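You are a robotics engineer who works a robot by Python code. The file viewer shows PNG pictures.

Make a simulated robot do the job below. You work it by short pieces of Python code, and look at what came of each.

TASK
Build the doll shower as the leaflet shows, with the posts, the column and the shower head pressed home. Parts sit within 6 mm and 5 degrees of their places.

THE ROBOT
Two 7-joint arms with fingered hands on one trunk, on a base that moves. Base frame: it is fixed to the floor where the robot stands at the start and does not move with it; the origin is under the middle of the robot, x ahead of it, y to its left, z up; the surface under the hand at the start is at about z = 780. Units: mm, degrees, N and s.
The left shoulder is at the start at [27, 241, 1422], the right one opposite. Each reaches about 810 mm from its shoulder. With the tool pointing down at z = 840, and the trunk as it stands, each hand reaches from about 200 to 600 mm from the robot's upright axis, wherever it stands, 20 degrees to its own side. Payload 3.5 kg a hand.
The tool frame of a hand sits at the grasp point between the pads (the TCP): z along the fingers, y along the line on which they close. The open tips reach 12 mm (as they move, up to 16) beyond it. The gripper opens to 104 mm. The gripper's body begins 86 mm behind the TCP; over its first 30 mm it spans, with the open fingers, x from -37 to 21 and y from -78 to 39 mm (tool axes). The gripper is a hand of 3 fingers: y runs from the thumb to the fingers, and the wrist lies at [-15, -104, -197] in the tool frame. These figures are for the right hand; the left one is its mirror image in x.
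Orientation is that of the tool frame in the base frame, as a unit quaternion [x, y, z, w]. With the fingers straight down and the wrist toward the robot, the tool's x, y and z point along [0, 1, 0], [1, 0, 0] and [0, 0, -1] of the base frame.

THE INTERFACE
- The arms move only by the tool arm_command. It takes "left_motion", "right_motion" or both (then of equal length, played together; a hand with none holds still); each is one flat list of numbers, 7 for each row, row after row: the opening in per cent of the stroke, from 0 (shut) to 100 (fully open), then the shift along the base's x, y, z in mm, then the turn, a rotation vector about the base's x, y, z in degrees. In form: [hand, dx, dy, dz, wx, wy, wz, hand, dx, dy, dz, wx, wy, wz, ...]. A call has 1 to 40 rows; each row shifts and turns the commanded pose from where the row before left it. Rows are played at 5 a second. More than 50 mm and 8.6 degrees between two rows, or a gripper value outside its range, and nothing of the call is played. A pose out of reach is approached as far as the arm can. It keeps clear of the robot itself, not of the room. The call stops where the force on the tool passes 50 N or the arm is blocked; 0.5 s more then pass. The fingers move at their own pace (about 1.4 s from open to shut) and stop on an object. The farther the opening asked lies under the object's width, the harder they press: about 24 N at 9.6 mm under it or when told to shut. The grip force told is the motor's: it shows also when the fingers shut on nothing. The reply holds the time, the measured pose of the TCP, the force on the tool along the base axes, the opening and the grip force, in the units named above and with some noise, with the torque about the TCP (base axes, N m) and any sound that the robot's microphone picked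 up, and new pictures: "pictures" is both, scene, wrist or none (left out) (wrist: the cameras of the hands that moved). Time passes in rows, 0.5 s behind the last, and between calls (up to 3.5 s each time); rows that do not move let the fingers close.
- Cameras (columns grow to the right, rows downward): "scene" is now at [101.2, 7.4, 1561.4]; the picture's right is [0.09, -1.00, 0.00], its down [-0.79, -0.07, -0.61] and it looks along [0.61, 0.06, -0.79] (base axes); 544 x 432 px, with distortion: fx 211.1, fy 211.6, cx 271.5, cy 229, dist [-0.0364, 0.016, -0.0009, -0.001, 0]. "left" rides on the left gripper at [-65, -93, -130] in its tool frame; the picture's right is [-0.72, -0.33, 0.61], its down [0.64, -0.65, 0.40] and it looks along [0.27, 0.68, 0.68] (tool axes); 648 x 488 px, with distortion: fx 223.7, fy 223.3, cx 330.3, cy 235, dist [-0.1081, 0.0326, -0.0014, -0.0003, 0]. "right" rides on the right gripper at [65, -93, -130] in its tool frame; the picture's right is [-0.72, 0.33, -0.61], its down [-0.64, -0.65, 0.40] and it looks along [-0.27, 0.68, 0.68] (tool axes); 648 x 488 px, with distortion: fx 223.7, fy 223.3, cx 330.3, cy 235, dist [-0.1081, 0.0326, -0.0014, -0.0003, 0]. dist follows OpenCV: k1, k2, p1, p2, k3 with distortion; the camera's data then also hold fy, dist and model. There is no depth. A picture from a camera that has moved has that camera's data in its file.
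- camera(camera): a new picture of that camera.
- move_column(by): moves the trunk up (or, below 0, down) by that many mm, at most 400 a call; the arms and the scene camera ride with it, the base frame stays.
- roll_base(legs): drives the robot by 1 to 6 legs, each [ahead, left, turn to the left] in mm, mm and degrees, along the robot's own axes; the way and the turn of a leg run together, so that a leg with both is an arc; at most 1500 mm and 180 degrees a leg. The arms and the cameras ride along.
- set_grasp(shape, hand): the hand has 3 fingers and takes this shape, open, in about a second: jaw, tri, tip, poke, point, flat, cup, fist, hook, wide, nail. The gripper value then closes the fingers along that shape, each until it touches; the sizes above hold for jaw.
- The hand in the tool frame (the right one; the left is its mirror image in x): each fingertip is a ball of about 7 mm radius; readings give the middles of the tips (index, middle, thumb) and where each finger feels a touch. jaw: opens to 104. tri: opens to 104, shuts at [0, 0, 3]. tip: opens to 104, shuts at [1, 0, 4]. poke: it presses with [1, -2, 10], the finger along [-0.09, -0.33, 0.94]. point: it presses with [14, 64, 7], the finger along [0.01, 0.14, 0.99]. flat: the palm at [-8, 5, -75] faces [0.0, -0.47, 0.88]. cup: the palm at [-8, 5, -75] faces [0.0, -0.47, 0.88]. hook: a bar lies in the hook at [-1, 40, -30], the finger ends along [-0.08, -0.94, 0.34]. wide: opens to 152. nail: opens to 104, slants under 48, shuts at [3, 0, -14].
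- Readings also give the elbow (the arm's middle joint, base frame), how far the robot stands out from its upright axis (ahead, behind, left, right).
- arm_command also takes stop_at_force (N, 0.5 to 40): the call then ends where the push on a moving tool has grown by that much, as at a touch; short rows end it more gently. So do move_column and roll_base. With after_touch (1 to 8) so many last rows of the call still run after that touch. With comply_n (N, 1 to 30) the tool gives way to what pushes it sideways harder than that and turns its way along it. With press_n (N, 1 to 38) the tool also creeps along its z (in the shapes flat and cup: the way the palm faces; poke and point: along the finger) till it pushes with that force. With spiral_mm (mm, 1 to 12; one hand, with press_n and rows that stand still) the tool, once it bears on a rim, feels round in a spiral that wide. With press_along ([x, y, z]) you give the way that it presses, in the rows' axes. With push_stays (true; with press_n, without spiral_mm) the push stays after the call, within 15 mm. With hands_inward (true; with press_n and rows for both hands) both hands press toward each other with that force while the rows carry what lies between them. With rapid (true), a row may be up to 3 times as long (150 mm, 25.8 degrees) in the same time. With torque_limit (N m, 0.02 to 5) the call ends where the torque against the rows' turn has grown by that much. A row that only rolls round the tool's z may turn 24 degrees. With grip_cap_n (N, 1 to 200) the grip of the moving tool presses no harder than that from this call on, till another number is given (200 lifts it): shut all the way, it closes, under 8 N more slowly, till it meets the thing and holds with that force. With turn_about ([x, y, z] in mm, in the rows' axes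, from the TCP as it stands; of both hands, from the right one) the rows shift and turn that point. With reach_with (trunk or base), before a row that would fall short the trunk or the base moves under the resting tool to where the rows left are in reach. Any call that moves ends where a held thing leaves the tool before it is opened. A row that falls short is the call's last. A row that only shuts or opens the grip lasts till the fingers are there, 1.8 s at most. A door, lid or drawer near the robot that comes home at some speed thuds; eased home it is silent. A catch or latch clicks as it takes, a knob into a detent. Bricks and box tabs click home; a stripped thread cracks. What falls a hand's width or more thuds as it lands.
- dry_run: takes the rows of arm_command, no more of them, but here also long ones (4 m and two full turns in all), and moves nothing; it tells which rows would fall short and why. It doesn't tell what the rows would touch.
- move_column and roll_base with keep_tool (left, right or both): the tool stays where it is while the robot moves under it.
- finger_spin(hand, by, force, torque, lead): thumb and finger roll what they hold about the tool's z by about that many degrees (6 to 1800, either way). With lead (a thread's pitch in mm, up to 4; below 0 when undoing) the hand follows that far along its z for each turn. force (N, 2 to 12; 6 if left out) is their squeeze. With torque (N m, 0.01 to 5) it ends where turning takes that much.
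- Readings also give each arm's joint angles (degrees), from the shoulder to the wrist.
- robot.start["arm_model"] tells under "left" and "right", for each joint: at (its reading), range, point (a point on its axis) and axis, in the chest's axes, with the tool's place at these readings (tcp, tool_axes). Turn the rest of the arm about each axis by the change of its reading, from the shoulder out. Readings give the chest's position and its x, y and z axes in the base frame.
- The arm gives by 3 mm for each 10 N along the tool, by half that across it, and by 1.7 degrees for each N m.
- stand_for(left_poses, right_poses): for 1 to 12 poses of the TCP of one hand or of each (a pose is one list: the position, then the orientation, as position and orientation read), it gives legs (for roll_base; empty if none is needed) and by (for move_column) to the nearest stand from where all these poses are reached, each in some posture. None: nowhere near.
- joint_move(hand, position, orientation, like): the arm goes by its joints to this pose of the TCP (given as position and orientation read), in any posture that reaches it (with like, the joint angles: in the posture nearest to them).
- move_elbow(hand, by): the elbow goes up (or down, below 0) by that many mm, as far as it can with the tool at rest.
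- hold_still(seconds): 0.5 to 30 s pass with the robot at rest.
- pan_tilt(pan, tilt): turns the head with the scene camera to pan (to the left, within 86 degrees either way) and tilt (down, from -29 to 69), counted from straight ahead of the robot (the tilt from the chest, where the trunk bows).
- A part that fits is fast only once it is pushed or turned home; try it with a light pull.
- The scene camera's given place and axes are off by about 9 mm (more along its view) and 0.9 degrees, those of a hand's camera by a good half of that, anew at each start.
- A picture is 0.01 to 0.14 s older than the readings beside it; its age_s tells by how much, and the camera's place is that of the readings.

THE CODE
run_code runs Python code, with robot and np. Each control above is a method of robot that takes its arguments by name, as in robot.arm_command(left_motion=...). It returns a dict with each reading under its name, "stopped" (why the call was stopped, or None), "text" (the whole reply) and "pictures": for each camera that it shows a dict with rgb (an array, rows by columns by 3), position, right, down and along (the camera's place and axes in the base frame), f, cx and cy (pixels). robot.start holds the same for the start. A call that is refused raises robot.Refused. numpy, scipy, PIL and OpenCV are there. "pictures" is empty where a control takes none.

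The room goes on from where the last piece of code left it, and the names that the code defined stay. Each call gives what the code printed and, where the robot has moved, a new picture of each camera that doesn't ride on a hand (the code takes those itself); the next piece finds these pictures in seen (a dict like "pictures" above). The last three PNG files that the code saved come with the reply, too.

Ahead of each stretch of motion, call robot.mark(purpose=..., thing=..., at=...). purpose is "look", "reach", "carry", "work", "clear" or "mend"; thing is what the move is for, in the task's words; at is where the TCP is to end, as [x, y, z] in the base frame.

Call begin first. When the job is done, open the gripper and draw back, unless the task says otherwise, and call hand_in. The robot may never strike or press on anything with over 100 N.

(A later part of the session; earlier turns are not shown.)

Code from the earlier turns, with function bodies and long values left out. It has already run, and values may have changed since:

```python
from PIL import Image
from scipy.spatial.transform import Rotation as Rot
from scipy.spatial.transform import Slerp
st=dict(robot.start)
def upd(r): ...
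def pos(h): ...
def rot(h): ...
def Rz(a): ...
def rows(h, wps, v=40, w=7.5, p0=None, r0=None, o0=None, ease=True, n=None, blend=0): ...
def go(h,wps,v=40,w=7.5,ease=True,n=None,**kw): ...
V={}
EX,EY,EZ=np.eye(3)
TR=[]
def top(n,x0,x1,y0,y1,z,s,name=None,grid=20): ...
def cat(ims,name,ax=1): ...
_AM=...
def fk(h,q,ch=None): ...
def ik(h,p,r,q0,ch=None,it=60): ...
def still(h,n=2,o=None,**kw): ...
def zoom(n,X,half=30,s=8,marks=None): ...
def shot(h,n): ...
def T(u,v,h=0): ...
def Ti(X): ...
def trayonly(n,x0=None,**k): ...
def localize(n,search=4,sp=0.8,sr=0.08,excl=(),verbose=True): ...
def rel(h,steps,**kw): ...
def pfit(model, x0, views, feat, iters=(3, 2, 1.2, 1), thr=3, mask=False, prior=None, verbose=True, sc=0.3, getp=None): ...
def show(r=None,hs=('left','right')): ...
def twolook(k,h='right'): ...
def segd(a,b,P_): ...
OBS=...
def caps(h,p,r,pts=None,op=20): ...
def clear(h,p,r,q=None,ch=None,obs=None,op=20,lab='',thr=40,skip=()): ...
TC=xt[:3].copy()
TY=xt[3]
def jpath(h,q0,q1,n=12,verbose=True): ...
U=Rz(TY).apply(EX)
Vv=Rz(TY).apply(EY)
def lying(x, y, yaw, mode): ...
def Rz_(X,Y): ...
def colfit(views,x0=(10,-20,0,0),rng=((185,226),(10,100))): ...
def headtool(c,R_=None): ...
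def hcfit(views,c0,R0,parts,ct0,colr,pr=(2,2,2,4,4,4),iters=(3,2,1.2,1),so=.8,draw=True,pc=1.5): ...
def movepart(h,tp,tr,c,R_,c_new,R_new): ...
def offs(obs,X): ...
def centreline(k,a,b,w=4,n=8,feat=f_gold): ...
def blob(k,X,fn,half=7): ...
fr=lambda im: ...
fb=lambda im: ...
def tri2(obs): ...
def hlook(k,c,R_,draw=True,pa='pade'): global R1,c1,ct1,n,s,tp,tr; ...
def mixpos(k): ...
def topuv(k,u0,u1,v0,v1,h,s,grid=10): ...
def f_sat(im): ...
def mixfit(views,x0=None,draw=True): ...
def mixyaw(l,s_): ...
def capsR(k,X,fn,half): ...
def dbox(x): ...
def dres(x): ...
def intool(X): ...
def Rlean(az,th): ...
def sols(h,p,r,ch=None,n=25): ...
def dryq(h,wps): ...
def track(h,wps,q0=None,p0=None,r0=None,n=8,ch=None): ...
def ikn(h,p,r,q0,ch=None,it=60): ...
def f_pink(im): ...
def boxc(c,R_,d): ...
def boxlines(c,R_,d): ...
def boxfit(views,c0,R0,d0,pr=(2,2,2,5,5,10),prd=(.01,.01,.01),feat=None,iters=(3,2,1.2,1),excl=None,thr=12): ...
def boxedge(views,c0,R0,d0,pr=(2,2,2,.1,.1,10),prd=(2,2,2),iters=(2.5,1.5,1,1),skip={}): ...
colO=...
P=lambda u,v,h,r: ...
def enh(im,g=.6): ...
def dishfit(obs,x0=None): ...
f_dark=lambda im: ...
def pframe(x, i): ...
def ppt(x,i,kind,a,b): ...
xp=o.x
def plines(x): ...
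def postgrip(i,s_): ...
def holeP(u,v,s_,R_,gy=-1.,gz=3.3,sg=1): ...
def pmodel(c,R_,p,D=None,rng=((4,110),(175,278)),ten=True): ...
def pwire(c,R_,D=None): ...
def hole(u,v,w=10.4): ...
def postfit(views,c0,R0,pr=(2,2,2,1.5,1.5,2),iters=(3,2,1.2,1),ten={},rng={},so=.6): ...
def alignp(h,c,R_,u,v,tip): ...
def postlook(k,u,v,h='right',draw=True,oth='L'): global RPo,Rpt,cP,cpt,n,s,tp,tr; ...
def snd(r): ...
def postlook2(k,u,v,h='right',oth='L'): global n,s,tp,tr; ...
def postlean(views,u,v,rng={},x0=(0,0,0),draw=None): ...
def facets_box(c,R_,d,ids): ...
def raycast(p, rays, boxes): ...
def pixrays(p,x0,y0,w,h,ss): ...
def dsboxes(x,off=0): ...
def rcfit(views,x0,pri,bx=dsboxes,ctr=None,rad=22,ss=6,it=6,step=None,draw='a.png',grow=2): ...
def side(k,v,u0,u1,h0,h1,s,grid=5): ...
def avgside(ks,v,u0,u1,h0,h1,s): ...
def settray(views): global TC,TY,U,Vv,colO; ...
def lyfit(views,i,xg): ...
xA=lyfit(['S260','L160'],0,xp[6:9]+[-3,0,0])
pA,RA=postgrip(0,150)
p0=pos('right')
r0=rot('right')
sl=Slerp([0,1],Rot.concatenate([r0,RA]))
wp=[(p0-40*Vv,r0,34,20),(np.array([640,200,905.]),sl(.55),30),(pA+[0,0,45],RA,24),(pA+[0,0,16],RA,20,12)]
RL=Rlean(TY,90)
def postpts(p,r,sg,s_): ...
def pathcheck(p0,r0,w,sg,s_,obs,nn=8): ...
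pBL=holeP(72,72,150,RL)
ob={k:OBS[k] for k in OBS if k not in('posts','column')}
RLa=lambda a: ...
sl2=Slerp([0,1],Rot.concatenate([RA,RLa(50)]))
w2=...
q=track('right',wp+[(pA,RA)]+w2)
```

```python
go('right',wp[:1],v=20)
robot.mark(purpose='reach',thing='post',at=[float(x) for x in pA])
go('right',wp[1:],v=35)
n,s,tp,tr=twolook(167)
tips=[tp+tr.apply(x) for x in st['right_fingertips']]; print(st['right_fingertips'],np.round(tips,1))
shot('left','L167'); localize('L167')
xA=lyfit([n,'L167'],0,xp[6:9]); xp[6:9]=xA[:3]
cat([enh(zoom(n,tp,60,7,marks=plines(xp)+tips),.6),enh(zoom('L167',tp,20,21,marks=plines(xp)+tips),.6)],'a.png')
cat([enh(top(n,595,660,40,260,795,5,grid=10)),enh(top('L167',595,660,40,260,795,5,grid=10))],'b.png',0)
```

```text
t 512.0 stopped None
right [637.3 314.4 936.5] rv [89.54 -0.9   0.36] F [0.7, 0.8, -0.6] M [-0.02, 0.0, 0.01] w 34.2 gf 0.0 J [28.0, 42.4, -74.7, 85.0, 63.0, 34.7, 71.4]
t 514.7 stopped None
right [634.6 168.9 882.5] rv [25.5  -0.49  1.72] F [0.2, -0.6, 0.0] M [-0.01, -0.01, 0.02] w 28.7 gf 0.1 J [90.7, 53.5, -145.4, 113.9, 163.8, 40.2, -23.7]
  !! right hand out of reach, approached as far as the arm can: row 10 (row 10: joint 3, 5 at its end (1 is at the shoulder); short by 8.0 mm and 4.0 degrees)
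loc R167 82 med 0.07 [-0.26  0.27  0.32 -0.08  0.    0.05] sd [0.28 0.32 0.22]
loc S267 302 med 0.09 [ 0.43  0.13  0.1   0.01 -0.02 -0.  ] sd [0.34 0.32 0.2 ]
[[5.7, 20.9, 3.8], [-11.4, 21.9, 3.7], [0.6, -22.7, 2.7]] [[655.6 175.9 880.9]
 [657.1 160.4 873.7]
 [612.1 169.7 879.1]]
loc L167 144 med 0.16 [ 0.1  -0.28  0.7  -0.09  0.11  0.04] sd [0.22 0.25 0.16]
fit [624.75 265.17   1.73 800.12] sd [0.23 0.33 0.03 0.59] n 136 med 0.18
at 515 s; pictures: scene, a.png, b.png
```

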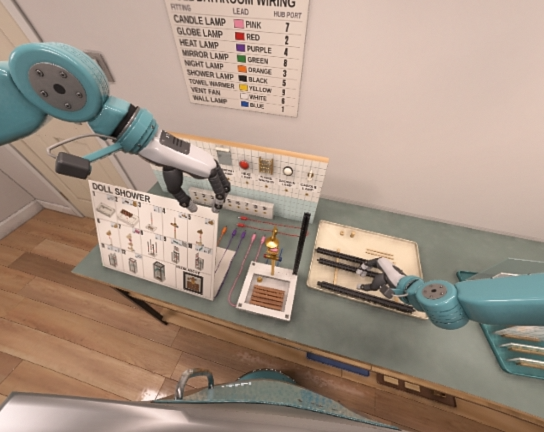

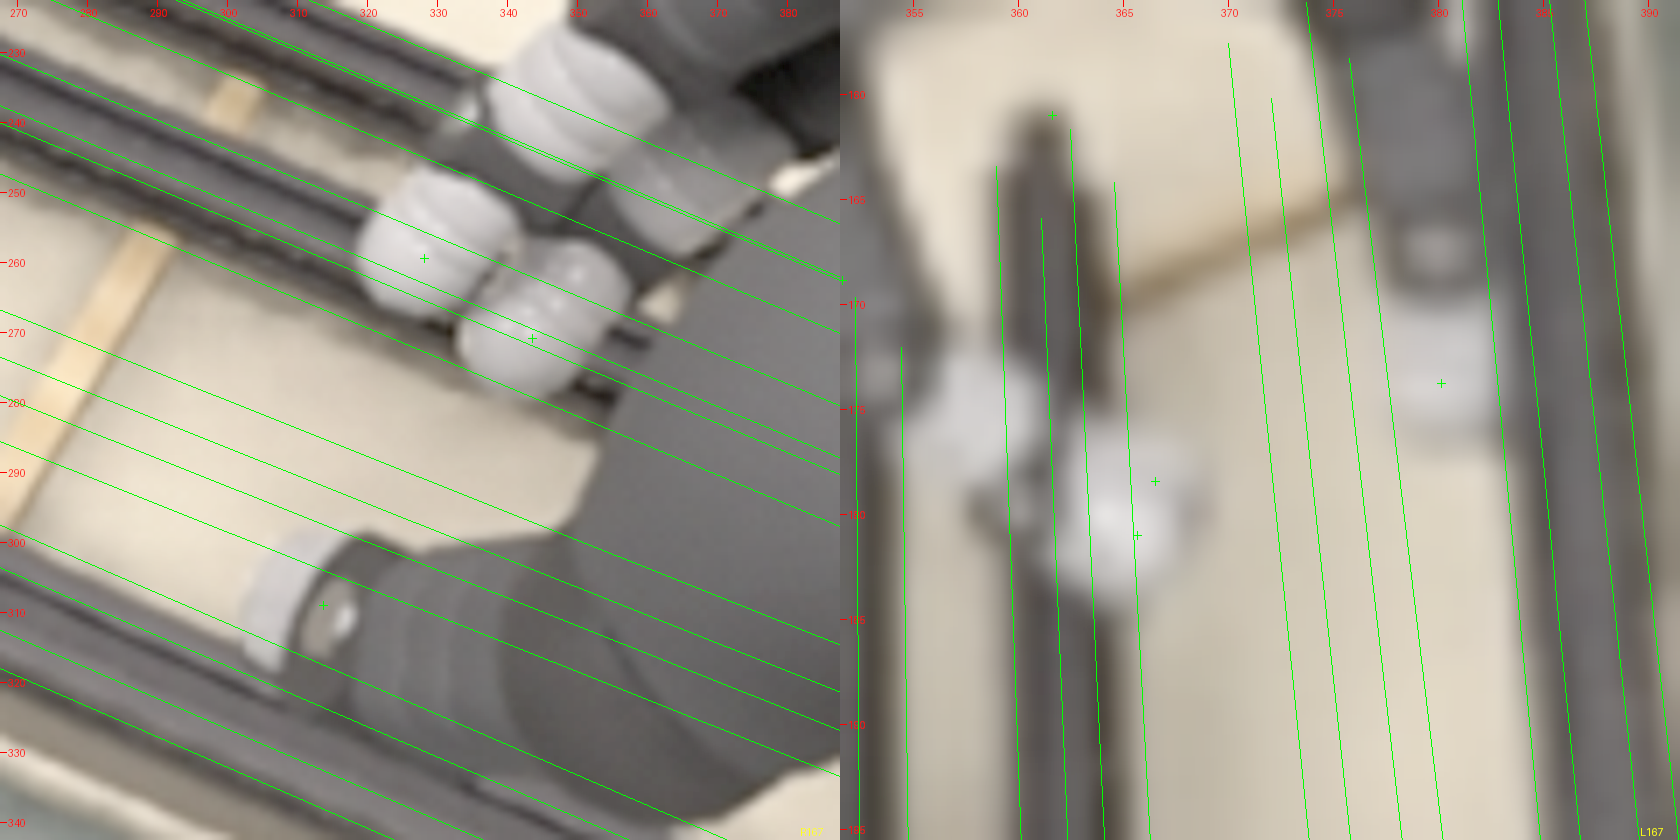

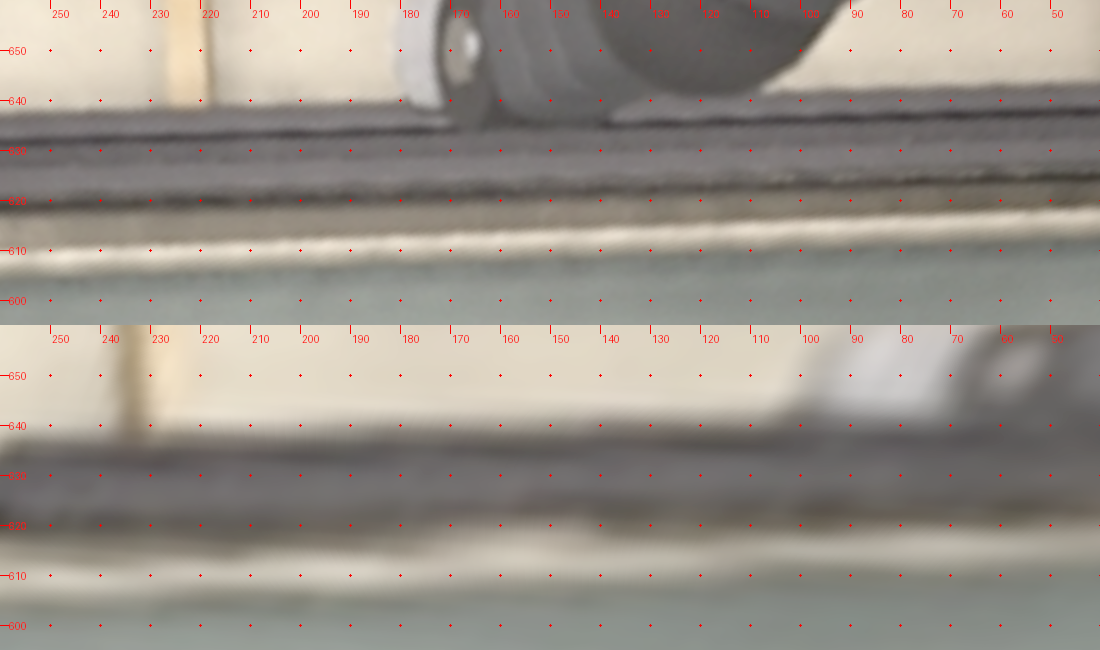

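```python
pA,RA=postgrip(0,150); print(pA)
```

```text
[629.26 115.24 803.21]
at 515 s; pictures: none, as the robot has not moved
```

```python
q0=np.array(st['right_joint angles'],float)
for z in (860,880):
    for ql in ([16,46,-42,108,11,-65,60],[40,50,-65,110,20,-60,75]):
        q1,e,pts=ik('right',np.array([629.3,115.3,z]),RA,ql); print(z,np.round(q1),e,jpath('right',q0,q1,verbose=False))
q1,e,pts=ik('right',np.array([629.3,115.3,865]),RA,[16,46,-42,108,11,-65,60]); jpath('right',q0,q1)
```

```text
860 [ 10.  51. -40. 116.   8. -66.  66.] 3.142957325262529e-14 (np.float64(247.70474494376535), np.float64(855.2694053645437), np.float64(37.57860615650776))
860 [ 26.  59. -62. 116.   9. -64.  80.] 3.025435545531062e-13 (np.float64(215.78576382477243), np.float64(847.7638912839138), np.float64(32.40020804577125))
880 [ 11.  53. -40. 119.  11. -69.  66.] 3.859984368254949e-13 (np.float64(251.66358262750086), np.float64(872.172622722554), np.float64(44.80316117598952))
880 [ 28.  61. -62. 119.  12. -66.  80.] 3.6165417758863307e-13 (np.float64(219.82446297495378), np.float64(864.0504329757639), np.float64(47.63951203097838))
0.0 [635. 169. 882.] dev 0 elb [ 512. -102. 1274.] {'leaflet': 395, 'column': 247, 'board': 263, 'rack': 253, 'posts': 66, 'postBR': 172}
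0.08 [602. 238. 899.] dev 79 elb [ 510.  -99. 1254.] {'leaflet': 336, 'column': 174, 'board': 256, 'rack': 267, 'posts': 84, 'postBR': 92}
0.17 [563. 288. 920.] dev 145 elb [ 506.  -98. 1234.] {'leaflet': 271, 'column': 115, 'board': 278, 'rack': 273, 'posts': 114, 'postBR': 44}
0.25 [524. 320. 937.] dev 195 elb [ 500.  -98. 1215.] {'leaflet': 231, 'column': 91, 'board': 295, 'rack': 275, 'posts': 147, 'postBR': 53}
0.33 [492. 336. 947.] dev 230 elb [ 491.  -98. 1197.] {'leaflet': 213, 'column': 98, 'board': 314, 'rack': 273, 'posts': 174, 'postBR': 71}
0.42 [470. 340. 947.] dev 247 elb [ 481.  -99. 1181.] {'leaflet': 210, 'column': 109, 'board': 329, 'rack': 270, 'posts': 186, 'postBR': 77}
0.5 [460. 336. 938.] dev 249 elb [ 469. -102. 1165.] {'leaflet': 214, 'column': 118, 'board': 337, 'rack': 266, 'posts': 185, 'postBR': 82}
0.58 [465. 325. 921.] dev 235 elb [ 455. -104. 1151.] {'leaflet': 221, 'column': 121, 'board': 334, 'rack': 263, 'posts': 175, 'postBR': 83}
0.67 [483. 306. 901.] dev 206 elb [ 440. -108. 1139.] {'leaflet': 236, 'column': 121, 'board': 323, 'rack': 262, 'posts': 148, 'postBR': 82}
0.75 [514. 278. 881.] dev 163 elb [ 424. -113. 1128.] {'leaflet': 267, 'column': 129, 'board': 306, 'rack': 263, 'posts': 113, 'postBR': 80}
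0.83 [552. 237. 866.] dev 109 elb [ 406. -118. 1120.] {'leaflet': 318, 'column': 162, 'board': 292, 'rack': 264, 'posts': 72, 'postBR': 89}
0.92 [593. 183. 859.] dev 50 elb [ 388. -124. 1113.] {'leaflet': 364, 'column': 222, 'board': 282, 'rack': 264, 'posts': 41, 'postBR': 141}
1.0 [629. 115. 865.] dev 0 elb [ 368. -130. 1109.] {'leaflet': 379, 'column': 235, 'board': 298, 'rack': 254, 'posts': 47, 'postBR': 171}
at 515 s; pictures: none, as the robot has not moved
```

```python
from scipy.optimize import minimize
q1,e,pts=ik('right',np.array([629.3,115.3,860]),RA,[16,46,-42,108,11,-65,60]); rg=_AM['right']['rg']; print(rg)
def leg(qa,qb,n=8): return [fk('right',qa+(qb-qa)*t) for t in np.linspace(0,1,n+1)]
def cost(qm):
    F=leg(q0,qm)+leg(qm,q1)[1:]; Pp=np.array([f_[0] for f_ in F]); L_=np.linalg.norm(np.diff(Pp,axis=0),axis=1).sum()
    pen=np.sum(np.maximum(0,858-Pp[:,2])**2)*.3+np.sum(np.maximum(0,Pp[:,1]-215)**2)*.3+np.sum(np.maximum(0,np.abs(qm-rg.mean(1))-(rg[:,1]-rg[:,0])/2+8)**2)
    return L_+pen+.8*(np.abs(qm-q0).max()+np.abs(q1-qm).max())+np.maximum(0,qm[1]-72)**2
o=min((minimize(cost,q0+(q1-q0)*t,method='Powell',options={'maxfev':2500}) for t in(.4,.6)),key=lambda o:o.fun); qm=o.x; print(o.fun,qm.round())
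jpath('right',q0,qm,n=6); jpath('right',qm,q1,n=6)
```

```text
[[ -66.  170.]
 [ -23.  147.]
 [-147.  147.]
 [   2.  144.]
 [-164.  164.]
 [-115.  115.]
 [-172.  172.]]
445.659813426253 [  54.   73. -100.  104.   41.   20.  -20.]
0.0 [635. 169. 882.] dev 0 elb [ 512. -102. 1274.] {'leaflet': 395, 'column': 247, 'board': 263, 'rack': 253, 'posts': 66, 'postBR': 172}
0.17 [641. 199. 902.] dev 37 elb [ 499. -114. 1257.] {'leaflet': 382, 'column': 221, 'board': 240, 'rack': 248, 'posts': 83, 'postBR': 136}
0.33 [641. 214. 920.] dev 59 elb [ 485. -126. 1244.] {'leaflet': 356, 'column': 199, 'board': 236, 'rack': 238, 'posts': 91, 'postBR': 113}
0.5 [637. 215. 930.] dev 66 elb [ 469. -139. 1235.] {'leaflet': 345, 'column': 189, 'board': 244, 'rack': 225, 'posts': 96, 'postBR': 104}
0.67 [632. 204. 931.] dev 58 elb [ 453. -151. 1229.] {'leaflet': 348, 'column': 192, 'board': 259, 'rack': 209, 'posts': 93, 'postBR': 109}
0.83 [631. 181. 923.] dev 35 elb [ 437. -162. 1227.] {'leaflet': 366, 'column': 209, 'board': 276, 'rack': 191, 'posts': 86, 'postBR': 127}
1.0 [635. 146. 910.] dev 0 elb [ 421. -173. 1229.] {'leaflet': 399, 'column': 240, 'board': 295, 'rack': 173, 'posts': 79, 'postBR': 159}
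0.0 [635. 146. 910.] dev 0 elb [ 421. -173. 1229.] {'leaflet': 399, 'column': 240, 'board': 295, 'rack': 173, 'posts': 79, 'postBR': 159}
0.17 [623. 165. 886.] dev 31 elb [ 424. -164. 1209.] {'leaflet': 379, 'column': 219, 'board': 289, 'rack': 199, 'posts': 59, 'postBR': 139}
0.33 [617. 176. 869.] dev 50 elb [ 422. -156. 1188.] {'leaflet': 367, 'column': 208, 'board': 282, 'rack': 221, 'posts': 52, 'postBR': 128}
0.5 [618. 178. 860.] dev 56 elb [ 416. -148. 1166.] {'leaflet': 366, 'column': 206, 'board': 274, 'rack': 237, 'posts': 48, 'postBR': 125}
0.67 [622. 170. 856.] dev 50 elb [ 404. -140. 1145.] {'leaflet': 380, 'column': 219, 'board': 269, 'rack': 247, 'posts': 41, 'postBR': 137}
0.83 [627. 150. 857.] dev 31 elb [ 388. -134. 1125.] {'leaflet': 390, 'column': 250, 'board': 274, 'rack': 255, 'posts': 41, 'postBR': 167}
1.0 [629. 115. 860.] dev 0 elb [ 367. -128. 1107.] {'leaflet': 379, 'column': 235, 'board': 298, 'rack': 253, 'posts': 42, 'postBR': 171}
at 515 s; pictures: none, as the robot has not moved
```

```python
def cost2(qm):
    F=leg(q0,qm,5)+leg(qm,q1,5)[1:]; Rr=Rot.from_matrix(np.array([f_[1] for f_ in F])); return cost(qm)+2.0*np.degrees((Rr[1:]*Rr[:-1].inv()).magnitude()).sum()
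o=min((minimize(cost2,x_,method='Powell',options={'maxfev':2000}) for x_ in(qm,q0+(q1-q0)*.5)),key=lambda o:o.fun); qm=o.x; print(o.fun,qm.round())
jpath('right',q0,qm,n=6); jpath('right',qm,q1,n=6)
pm,Rm_,_,_=fk('right',qm); print(Rm_.round(2))
```

```text
628.7911718232632 [  69.   73. -109.  104.   77.   -5.   36.]
0.0 [635. 169. 882.] dev 0 elb [ 512. -102. 1274.] {'leaflet': 395, 'column': 247, 'board': 263, 'rack': 253, 'posts': 66, 'postBR': 172}
0.17 [637. 199. 903.] dev 37 elb [ 501. -114. 1265.] {'leaflet': 380, 'column': 223, 'board': 243, 'rack': 249, 'posts': 89, 'postBR': 139}
0.33 [634. 214. 920.] dev 60 elb [ 489. -125. 1258.] {'leaflet': 366, 'column': 207, 'board': 238, 'rack': 240, 'posts': 108, 'postBR': 121}
0.5 [630. 214. 929.] dev 66 elb [ 477. -137. 1253.] {'leaflet': 360, 'column': 202, 'board': 242, 'rack': 229, 'posts': 118, 'postBR': 117}
0.67 [627. 200. 929.] dev 58 elb [ 464. -148. 1250.] {'leaflet': 370, 'column': 212, 'board': 251, 'rack': 216, 'posts': 118, 'postBR': 127}
0.83 [629. 173. 920.] dev 35 elb [ 450. -159. 1249.] {'leaflet': 397, 'column': 238, 'board': 263, 'rack': 203, 'posts': 107, 'postBR': 153}
1.0 [639. 132. 908.] dev 0 elb [ 437. -169. 1250.] {'leaflet': 441, 'column': 280, 'board': 280, 'rack': 190, 'posts': 92, 'postBR': 196}
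0.0 [639. 132. 908.] dev 0 elb [ 437. -169. 1250.] {'leaflet': 441, 'column': 280, 'board': 280, 'rack': 190, 'posts': 92, 'postBR': 196}
0.17 [613. 158. 889.] dev 39 elb [ 442. -159. 1228.] {'leaflet': 408, 'column': 245, 'board': 281, 'rack': 213, 'posts': 70, 'postBR': 163}
0.33 [598. 174. 873.] dev 63 elb [ 440. -150. 1203.] {'leaflet': 389, 'column': 225, 'board': 282, 'rack': 232, 'posts': 55, 'postBR': 145}
0.5 [595. 180. 862.] dev 72 elb [ 432. -143. 1176.] {'leaflet': 382, 'column': 219, 'board': 280, 'rack': 244, 'posts': 44, 'postBR': 139}
0.67 [603. 176. 857.] dev 65 elb [ 417. -136. 1151.] {'leaflet': 386, 'column': 227, 'board': 276, 'rack': 250, 'posts': 37, 'postBR': 145}
0.83 [617. 155. 856.] dev 42 elb [ 395. -132. 1127.] {'leaflet': 377, 'column': 234, 'board': 278, 'rack': 256, 'posts': 36, 'postBR': 170}
1.0 [629. 115. 860.] dev 0 elb [ 367. -128. 1107.] {'leaflet': 379, 'column': 235, 'board': 298, 'rack': 253, 'posts': 42, 'postBR': 171}
[[-0.3   0.94 -0.18]
 [ 0.8   0.35  0.49]
 [ 0.52 -0.   -0.85]]
at 515 s; pictures: none, as the robot has not moved
```

```python
robot.mark(purpose='mend',thing='post',at=[629.3,115.3,860.])
r=upd(robot.joint_move(hand='right',position=[float(x) for x in pm],orientation=[float(x) for x in Rot.from_matrix(Rm_).as_quat()],like=[float(x) for x in qm])); show(hs=['right'])
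qn=np.array(st['right_joint angles'],float); res_=jpath('right',qn,q1,n=6,verbose=False); print(res_)
if res_[0]<110 and res_[2]>25:
    r=upd(robot.joint_move(hand='right',position=[629.3,115.3,860.],orientation=[float(x) for x in RA.as_quat()],like=[float(x) for x in q1])); show(hs=['right'])
```

```text
t 517.1 stopped None
right [639.9 131.8 908. ] rv [30.99  5.77 19.7 ] F [-0.6, -0.7, 0.8] M [-0.01, 0.0, 0.01] w 28.7 gf 0.0 J [65.3, 73.1, -104.3, 104.4, 76.3, -6.3, 36.6]
(np.float64(66.75313860187084), np.float64(854.7167594750545), np.float64(35.01257530575058))
t 519.4 stopped None
right [627.9 115.7 860.4] rv [ 0.24 -0.08  1.78] F [-0.4, 0.0, -1.0] M [0.0, -0.01, 0.01] w 28.7 gf 0.0 J [11.2, 52.4, -42.3, 116.0, 8.3, -65.8, 68.1]
at 519 s; pictures: scene
```

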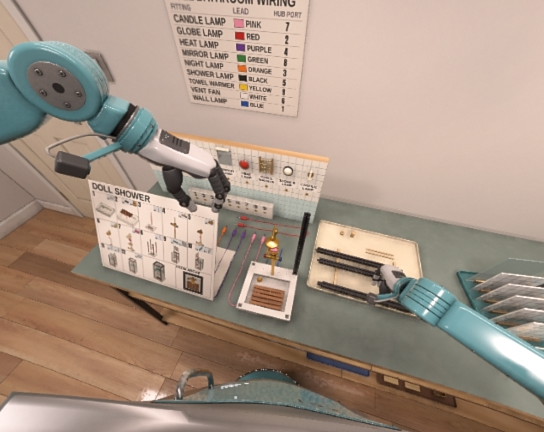

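```python
robot.mark(purpose='reach',thing='post',at=[float(x) for x in pA+[10,0,0]])
go('right',[(pA+[0,0,22],RA,20),(pA+[0,0,14],RA,19)],v=14)
n,s,tp,tr=twolook(168)
tips=[tp+tr.apply(x) for x in st['right_fingertips']]; print(np.round(tips,1))
xA=lyfit([n],0,xp[6:9]); xp[6:9]=xA[:3]; pA,RA_=postgrip(0,150); print(pA)
r=go('right',[(pA+[0,0,4.2],RA,19),(pA+[9,0,3.5],RA,19),(pA+[13,0,0],RA,19)],v=4,stop_at_force=3.5)
n,s,tp,tr=twolook(169)
xA=lyfit([n],0,xp[6:9]+[10,0,0]); xp[6:9]=xA[:3]; print(postgrip(0,150)[0],tp)
tips=[tp+tr.apply(x) for x in st['right_fingertips']]; print(np.round(tips,1))
cat([enh(zoom(n,(260,280),200,2,marks=plines(xp)[:4]+tips),.6)],'a.png')
```

```text
t 520.9 stopped None
right [631.2 114.8 817.4] rv [ 0.   -0.16  1.94] F [0.0, -0.2, 0.1] M [0.0, 0.0, 0.03] w 19.0 gf 0.0 J [9.9, 48.4, -43.7, 107.7, 4.0, -59.6, 68.3]
loc R168 8 med 0.97 [ 0.26  1.52  0.   -0.01  0.05  0.04] sd [0.47 0.51 0.6 ]
loc S268 301 med 0.09 [ 0.2   0.06  0.21  0.01 -0.02 -0.  ] sd [0.32 0.3  0.18]
[[645.6 121.5 812.7]
 [645.8 104.6 812.7]
 [611.  114.8 814.4]]
fit [622.6  263.94   1.69 801.53] sd [0.34 0.42 0.04 0.57] n 56 med 0.24
[627.02 114.01 803.21]
t 522.7 stopped stopped in row 7 (right hand): the force on the tool changed by as much as was asked; the commanded pose now lies on the row's line, as far along as the tool got
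right [636.4 113.2 806. ] rv [0.   0.   1.94] F [-1.2, 0.2, 0.0] M [-0.02, 0.03, -0.01] w 19.6 gf 0.1 J [10.3, 47.2, -43.8, 104.5, 3.8, -57.5, 67.6]
  !! stopped in row 7 (right hand): the force on the tool changed by as much as was asked; the commanded pose now lies on the row's line, as far along as the tool got
  touch right [None, None, [-4.1, -19.0, 10.9]] tips [[5.8, 17.0, 4.0], [-11.1, 16.7, 4.0], [0.1, -17.8, 2.3]]
loc R169 5 med 0.57 [-0.88  0.42  0.25  0.   -0.03  0.1 ] sd [0.4  0.47 0.29]
loc S269 301 med 0.09 [ 0.22  0.12  0.13  0.01 -0.02 -0.  ] sd [0.32 0.3  0.18]
fit [629.83 263.93   1.92 799.8 ] sd [0.4  2.   0.05 0.64] n 25 med 0.18
[634.86 114.02 803.21] [635.51 113.97 804.9 ]
[[652.3 120.3 800.9]
 [652.5 103.4 800.9]
 [617.7 113.5 802.6]]
at 523 s; pictures: scene, a.png
```

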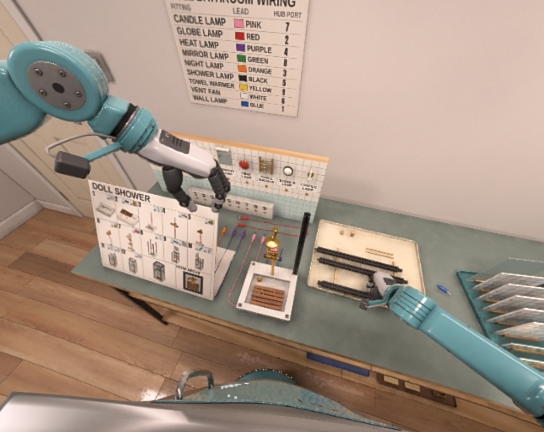

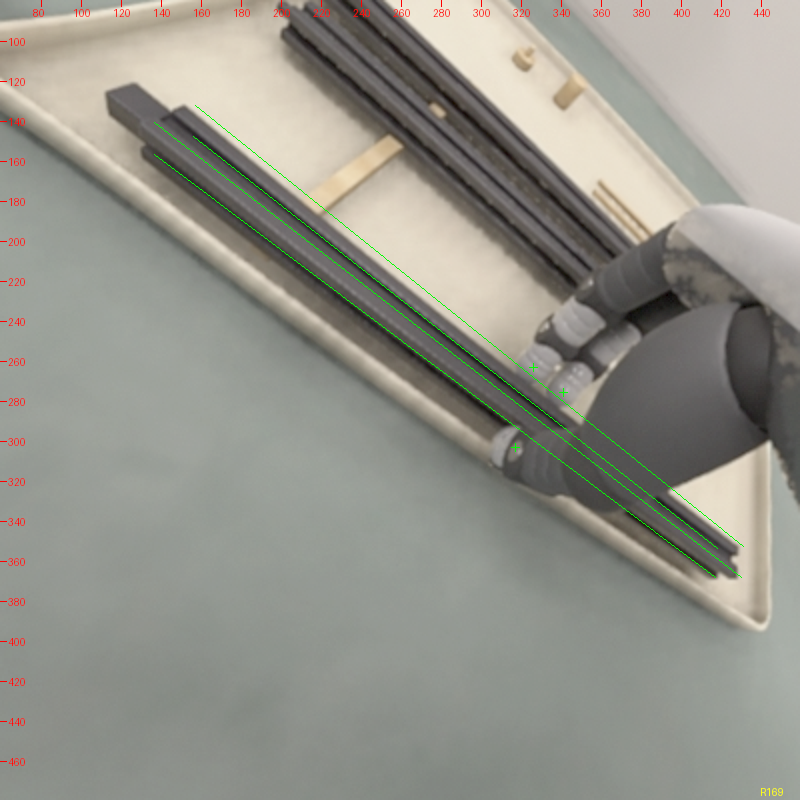

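```python
r=rel('right',[(3,0,.3),(3,0,-.5),(1,0,-1)],stop_at_force=4)
r=still('right',3,o=0)
n,s,tp,tr=twolook(170)
print(st['right_fingertips'])
Image.fromarray(enh(np.array(Image.fromarray(V[n]['rgb']).resize((1296,976),Image.BICUBIC)),.7)).save('a.png')
RLa=lambda a:Rlean(TY+a,90)
for az in (30,38,45):
    sl2=Slerp([0,1],Rot.concatenate([rot('right'),RLa(az-8)]))
    w2=[(pos('right')+[0,0,30],rot('right'),0,12),(np.array([610,160,920.]),sl2(.35),0),(np.array([555,285,982.]),sl2(.85),0),(T(-42,10,180),RLa(az),0),(T(-5,66,178),RLa(az*.55),0),(T(45,72,176),RLa(4),0),(pBL+[0,0,24],RL,0)]
    print(az); q=track('right',w2); print(dryq('right',w2))
pathcheck(pos('right'),rot('right'),w2,-1,150,ob)
```

```text
t 523.8 stopped None
right [642.4 114.2 805.6] rv [ 0.16 -0.16  1.94] F [-0.6, -0.3, -0.2] M [0.0, -0.02, 0.02] w 17.6 gf 0.0 J [11.5, 46.6, -43.8, 103.1, 4.6, -57.0, 66.7]
t 525.2 stopped None
right [642.4 114.2 805.4] rv [ 0.16 -0.16  1.94] F [-0.3, 1.5, -0.4] M [0.01, 0.01, 0.0] w 11.1 gf 24.3 J [11.5, 46.6, -43.8, 103.0, 4.6, -57.0, 66.7]
  touch right [[3.4, 8.1, 1.7], [-10.7, 7.2, 2.2], [0.9, -7.3, 1.4]] tips [[2.7, 11.1, 2.9], [-11.3, 11.6, 2.0], [-0.2, -13.6, 3.5]]
loc R170 6 med 1.45 [-0.37 -0.02 -0.91  0.05 -0.03 -0.01] sd [0.51 0.63 0.65]
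loc S270 301 med 0.09 [ 0.21  0.11  0.16  0.01 -0.02 -0.  ] sd [0.32 0.3  0.18]
[[2.7, 11.1, 2.9], [-11.3, 11.6, 2.0], [-0.2, -13.6, 3.5]]
30
    [643. 115. 834.] [ 12.  49. -42. 109.   7. -61.  65.] e 0 elb [ 371. -118. 1098.]
    [610. 160. 920.] [  2.  53. -50. 127. -36. -58.  55.] e 0 elb [ 337. -141. 1108.]
    [555. 285. 982.] [  7.  51. -65. 123. -88. -33.  40.] e 0 elb [ 346. -129. 1098.]
    [510. 429. 983.] [ 18.  33. -72. 112. -89. -14.  24.] e 0 elb [ 377.  -44. 1051.]
    [541. 488. 981.] [ 16.  16. -69. 101. -70. -24.  -2.] e 0 elb [ 357.   41. 1019.]
    [591. 499. 979.] [ 19.   7. -68.  91. -72. -34.  -1.] e 0 elb [ 362.   89. 1018.]
    [614. 503. 977.] [ 24.   5. -71.  86. -71. -40.   3.] e 0 elb [ 382.  105. 1027.]
every row is in reach
38
    [643. 115. 834.] [ 12.  49. -42. 109.   7. -61.  65.] e 0 elb [ 371. -118. 1098.]
    [610. 160. 920.] [  0.  55. -49. 127. -39. -53.  59.] e 0 elb [ 334. -149. 1115.]
    [555. 285. 982.] [  10.   55.  -66.  121. -102.  -28.   58.] e 0 elb [ 358. -139. 1114.]
    [510. 429. 983.] [  33.   38.  -87.  110. -106.  -18.   50.] e 0 elb [ 434.  -48. 1086.]
    [541. 488. 981.] [ 20.  19. -72. 102. -71. -22.   3.] e 0 elb [ 379.   31. 1028.]
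    [591. 499. 979.] [ 20.   7. -68.  91. -72. -35.  -1.] e 0 elb [ 365.   89. 1019.]
    [614. 503. 977.] [ 24.   5. -71.  86. -71. -40.   3.] e 0 elb [ 383.  105. 1027.]
every row is in reach
45
    [643. 115. 834.] [ 12.  49. -42. 109.   7. -61.  65.] e 0 elb [ 371. -118. 1098.]
    [610. 160. 920.] [ -1.  56. -48. 126. -42. -49.  62.] e 0 elb [ 331. -154. 1121.]
    [555. 285. 982.] [  17.   58.  -72.  118. -115.  -28.   74.] e 0 elb [ 378. -144. 1130.]
    [510. 429. 983.] [  48.   38. -101.  108. -116.  -24.   68.] e 0 elb [ 478.  -41. 1121.]
    [541. 488. 981.] [ 25.  21. -75. 102. -73. -20.  10.] e 0 elb [ 398.   23. 1038.]
    [591. 499. 979.] [ 21.   8. -70.  91. -71. -36.  -0.] e 0 elb [ 369.   88. 1021.]
    [614. 503. 977.] [ 25.   5. -71.  86. -71. -40.   3.] e 0 elb [ 384.  105. 1027.]
every row is in reach
   [643. 115. 834.] post low 805 []
   [610. 160. 920.] post low 836 []
   [555. 285. 982.] post low 822 []
   [510. 429. 983.] post low 819 ['col-POST 19']
   [541. 488. 981.] post low 817 ['col-POST 22']
   [591. 499. 979.] post low 815 ['col-thumb 18']
   [614. 503. 977.] post low 813 ['col-thenar 11']
at 525 s; pictures: scene, a.png
```

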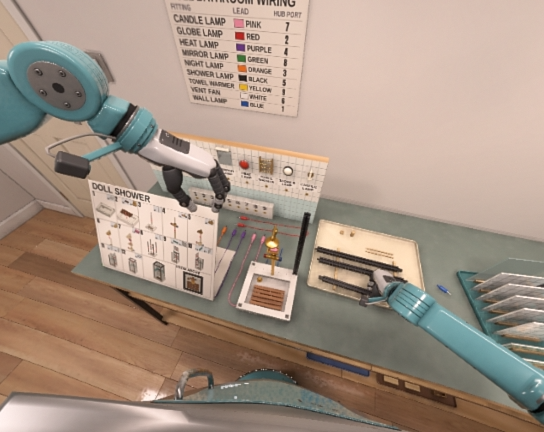

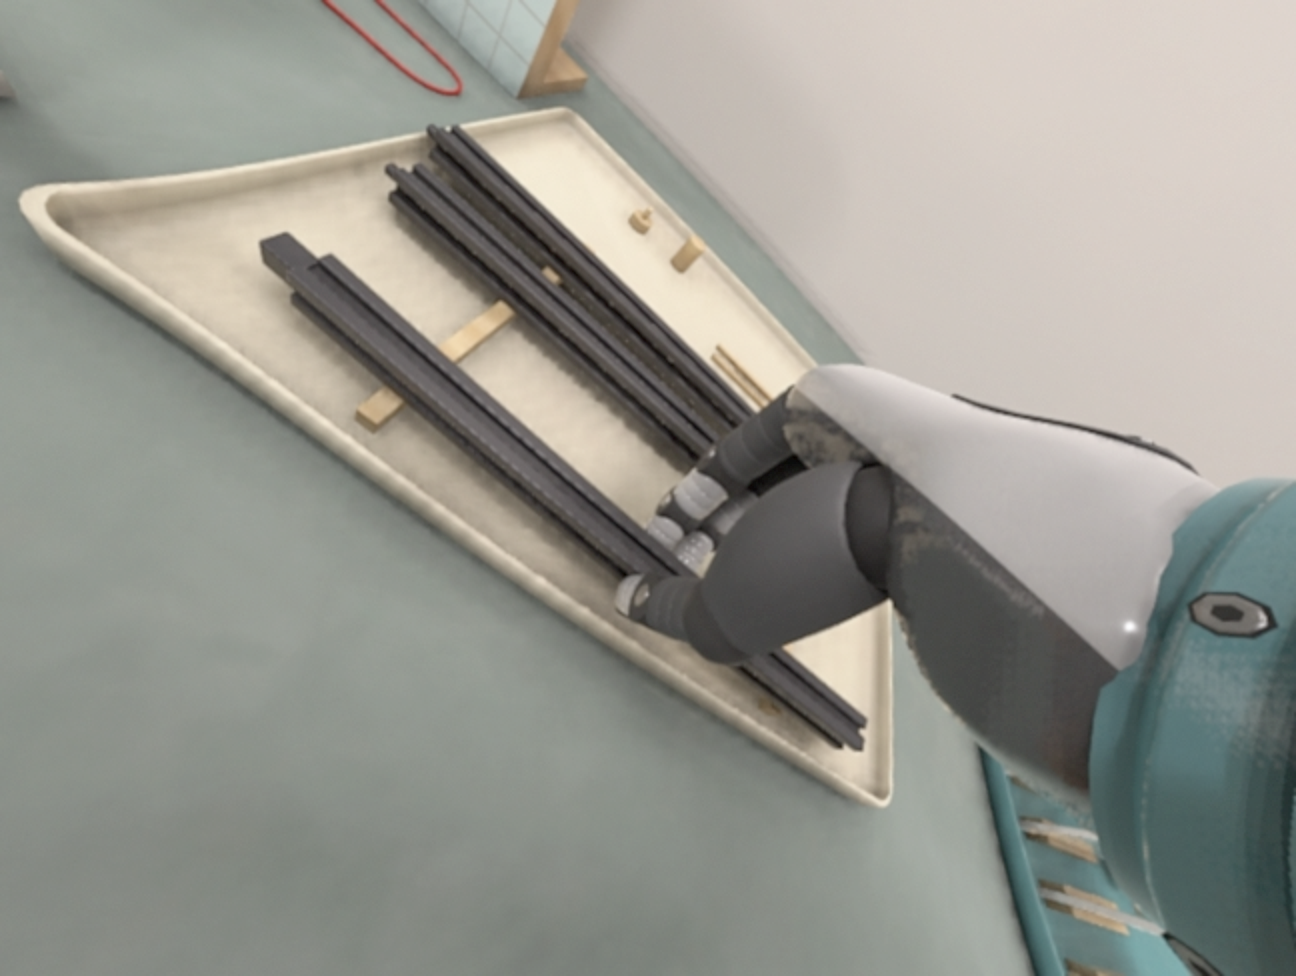

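```python
def dryd(h,wps,v=40,w=7.5):
    m=rows(h,wps,v,w,ease=True,n=None); print('rows',len(m)//7)
    if len(m)>280: return 'too long'
    return robot.dry_run(**{h+'_motion':m})['text'].split('\n')[0][:260]
for az,th in ((18,86),(24,86)):
    sl2=Slerp([0,1],Rot.concatenate([rot('right'),Rlean(TY+10,86)]))
    w2=[(pos('right')+[0,0,30],rot('right'),0,12),(np.array([612,160,920.]),sl2(.35),0),(np.array([555,285,982.]),sl2(.87),0),(T(-48,10,180),Rlean(TY+az,th),0),(T(-8,66,178),Rlean(TY+az*.6,89),0,20),(T(40,72,176),RLa(3),0,14),(pBL+[0,0,24],RL,0,10)]
    print(az); q=track('right',w2); print(dryd('right',w2,32,7))
pathcheck(pos('right'),rot('right'),w2,-1,150,ob)
```

```text
18
    [643. 115. 834.] [ 12.  49. -42. 109.   7. -61.  65.] e 0 elb [ 371. -118. 1098.]
    [612. 160. 920.] [  5.  51. -51. 128. -30. -64.  51.] e 0 elb [ 346. -131. 1101.]
    [555. 285. 982.] [  7.  47. -67. 126. -71. -42.  20.] e 0 elb [ 342. -113. 1082.]
    [504. 428. 983.] [ 13.  28. -73. 116. -64. -28.  -6.] e 0 elb [ 353.  -25. 1034.]
    [538. 488. 981.] [ 13.  12. -69. 101. -69. -30.  -7.] e 0 elb [ 340.   55. 1013.]
    [586. 499. 979.] [ 19.   7. -69.  91. -72. -36.  -1.] e 0 elb [ 359.   91. 1018.]
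    [614. 503. 977.] [ 24.   5. -71.  86. -71. -40.   3.] e 0 elb [ 383.  105. 1027.]
rows 34
every row is in reach
24
    [643. 115. 834.] [ 12.  49. -42. 109.   7. -61.  65.] e 0 elb [ 371. -118. 1098.]
    [612. 160. 920.] [  5.  51. -51. 128. -30. -64.  51.] e 0 elb [ 346. -131. 1101.]
    [555. 285. 982.] [  7.  47. -67. 126. -71. -42.  20.] e 0 elb [ 342. -113. 1082.]
    [504. 428. 983.] [ 16.  32. -74. 116. -63. -22.  -2.] e 0 elb [ 369.  -37. 1044.]
    [538. 488. 981.] [ 14.  14. -68. 102. -68. -26.  -7.] e 0 elb [ 346.   46. 1015.]
    [586. 499. 979.] [ 18.   6. -68.  91. -73. -35.  -2.] e 0 elb [ 356.   91. 1017.]
    [614. 503. 977.] [ 24.   5. -71.  86. -71. -40.   3.] e 0 elb [ 382.  105. 1027.]
rows 34
every row is in reach
   [643. 115. 834.] post low 805 []
   [612. 160. 920.] post low 835 []
   [555. 285. 982.] post low 821 []
   [504. 428. 983.] post low 819 ['col-POST 20']
   [538. 488. 981.] post low 817 ['col-POST 23']
   [586. 499. 979.] post low 815 ['col-thumb 21']
   [614. 503. 977.] post low 813 ['col-thenar 11']
at 525 s; pictures: scene
```

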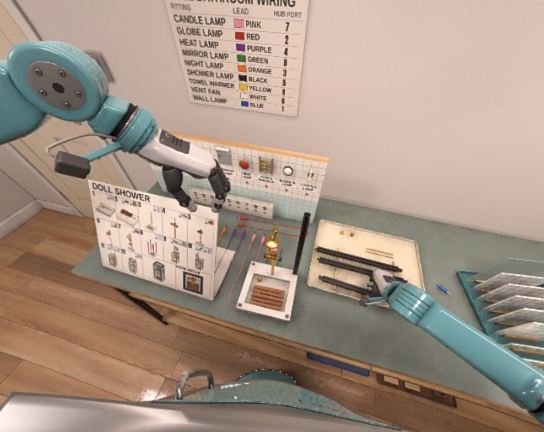

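```python
az,th=20,86
w2=[(pos('right')+[0,0,30],rot('right'),0,12),(np.array([612,160,920.]),sl2(.35),0),(np.array([555,285,982.]),sl2(.87),0),(T(-48,10,180),Rlean(TY+az,th),0),(T(-8,68,178),Rlean(TY+az*.6,89),0,20),(T(40,73,176),RLa(3),0,14),(pBL+[0,0,24],RL,0,10)]
t=dryd('right',w2,32,7); print(t)
if 'every row' in t:
    robot.mark(purpose='carry',thing='post',at=[float(x) for x in pBL])
    r=go('right',w2,v=32,w=7)
    Rpt=RL.inv()*Rz(TY); cpt=np.array([150,-1,3.])
    n,s,tp,tr=twolook(171); shot('left','L171'); localize('L171')
    Image.fromarray(enh(np.array(Image.fromarray(V[n]['rgb']).resize((1296,976),Image.BICUBIC)),.7)).save('b.png')
    cP,RPo=postfit([n,'L171',s],tp+tr.apply(cpt),tr*Rpt,pr=(3,3,2,2,2,4),iters=(6,4,2,1.2,1),ten={'L171':True})
    cpt=tr.inv().apply(cP-tp); Rpt=tr.inv()*RPo; print(cpt)
    mk=pwire(cP,RPo)+hole(72,72)
    cat([enh(zoom(n,T(72,72,12),25,12,marks=mk),.6),enh(zoom(n,cP+RPo.apply([0,0,280]),25,12,marks=mk),.6),enh(zoom('L171',T(72,72,8),15,20,marks=mk),.6)],'a.png')
    cat([zoom('L171',T(72,72,150),60,7,marks=mk),zoom(s,T(72,72,150),45,9,marks=mk)],'c.png')
```

```text
rows 34
every row is in reach
t 532.4 stopped None
right [615.7 502.4 977.9] rv [-66.64 -73.98  73.09] F [-0.1, 0.1, -0.4] M [-0.03, 0.01, 0.0] w 10.3 gf 24.5 J [27.7, 6.6, -75.3, 86.2, -69.0, -43.6, 5.2]
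  touch right [[0.6, 9.1, 1.8], [-9.6, 7.8, 2.5], [-1.8, -7.7, 1.2]] tips [[1.6, 10.9, 3.4], [-10.4, 12.6, 2.1], [-1.6, -11.2, 2.9]]
loc R171 62 med 0.18 [ 0.06 -2.   -0.37 -0.08  0.03 -0.  ] sd [0.17 0.24 0.09]
loc S271 282 med 0.08 [-0.02  0.06  0.01  0.    0.01 -0.  ] sd [0.33 0.31 0.19]
loc L171 120 med 0.12 [-0.03  0.17  0.09 -0.02  0.09  0.01] sd [0.23 0.25 0.19]
fit [618.17 510.49 830.69   3.61  -0.68  -6.62   1.29   1.39   0.37  -0.06   0.16   0.01] sd [0.39 0.35 0.32 0.05 0.08 1.27 0.47 0.43 0.58 0.55 0.3  0.6 ] n 153 med 0.2
shoulder [73.57 80.32 28.11] tenon tip [74.   81.21 14.05] lean u,v deg [-1.78 -3.64] yaw -6.74
[146.94   6.9    3.68]
at 532 s; pictures: scene, b.png, a.png, c.png
```

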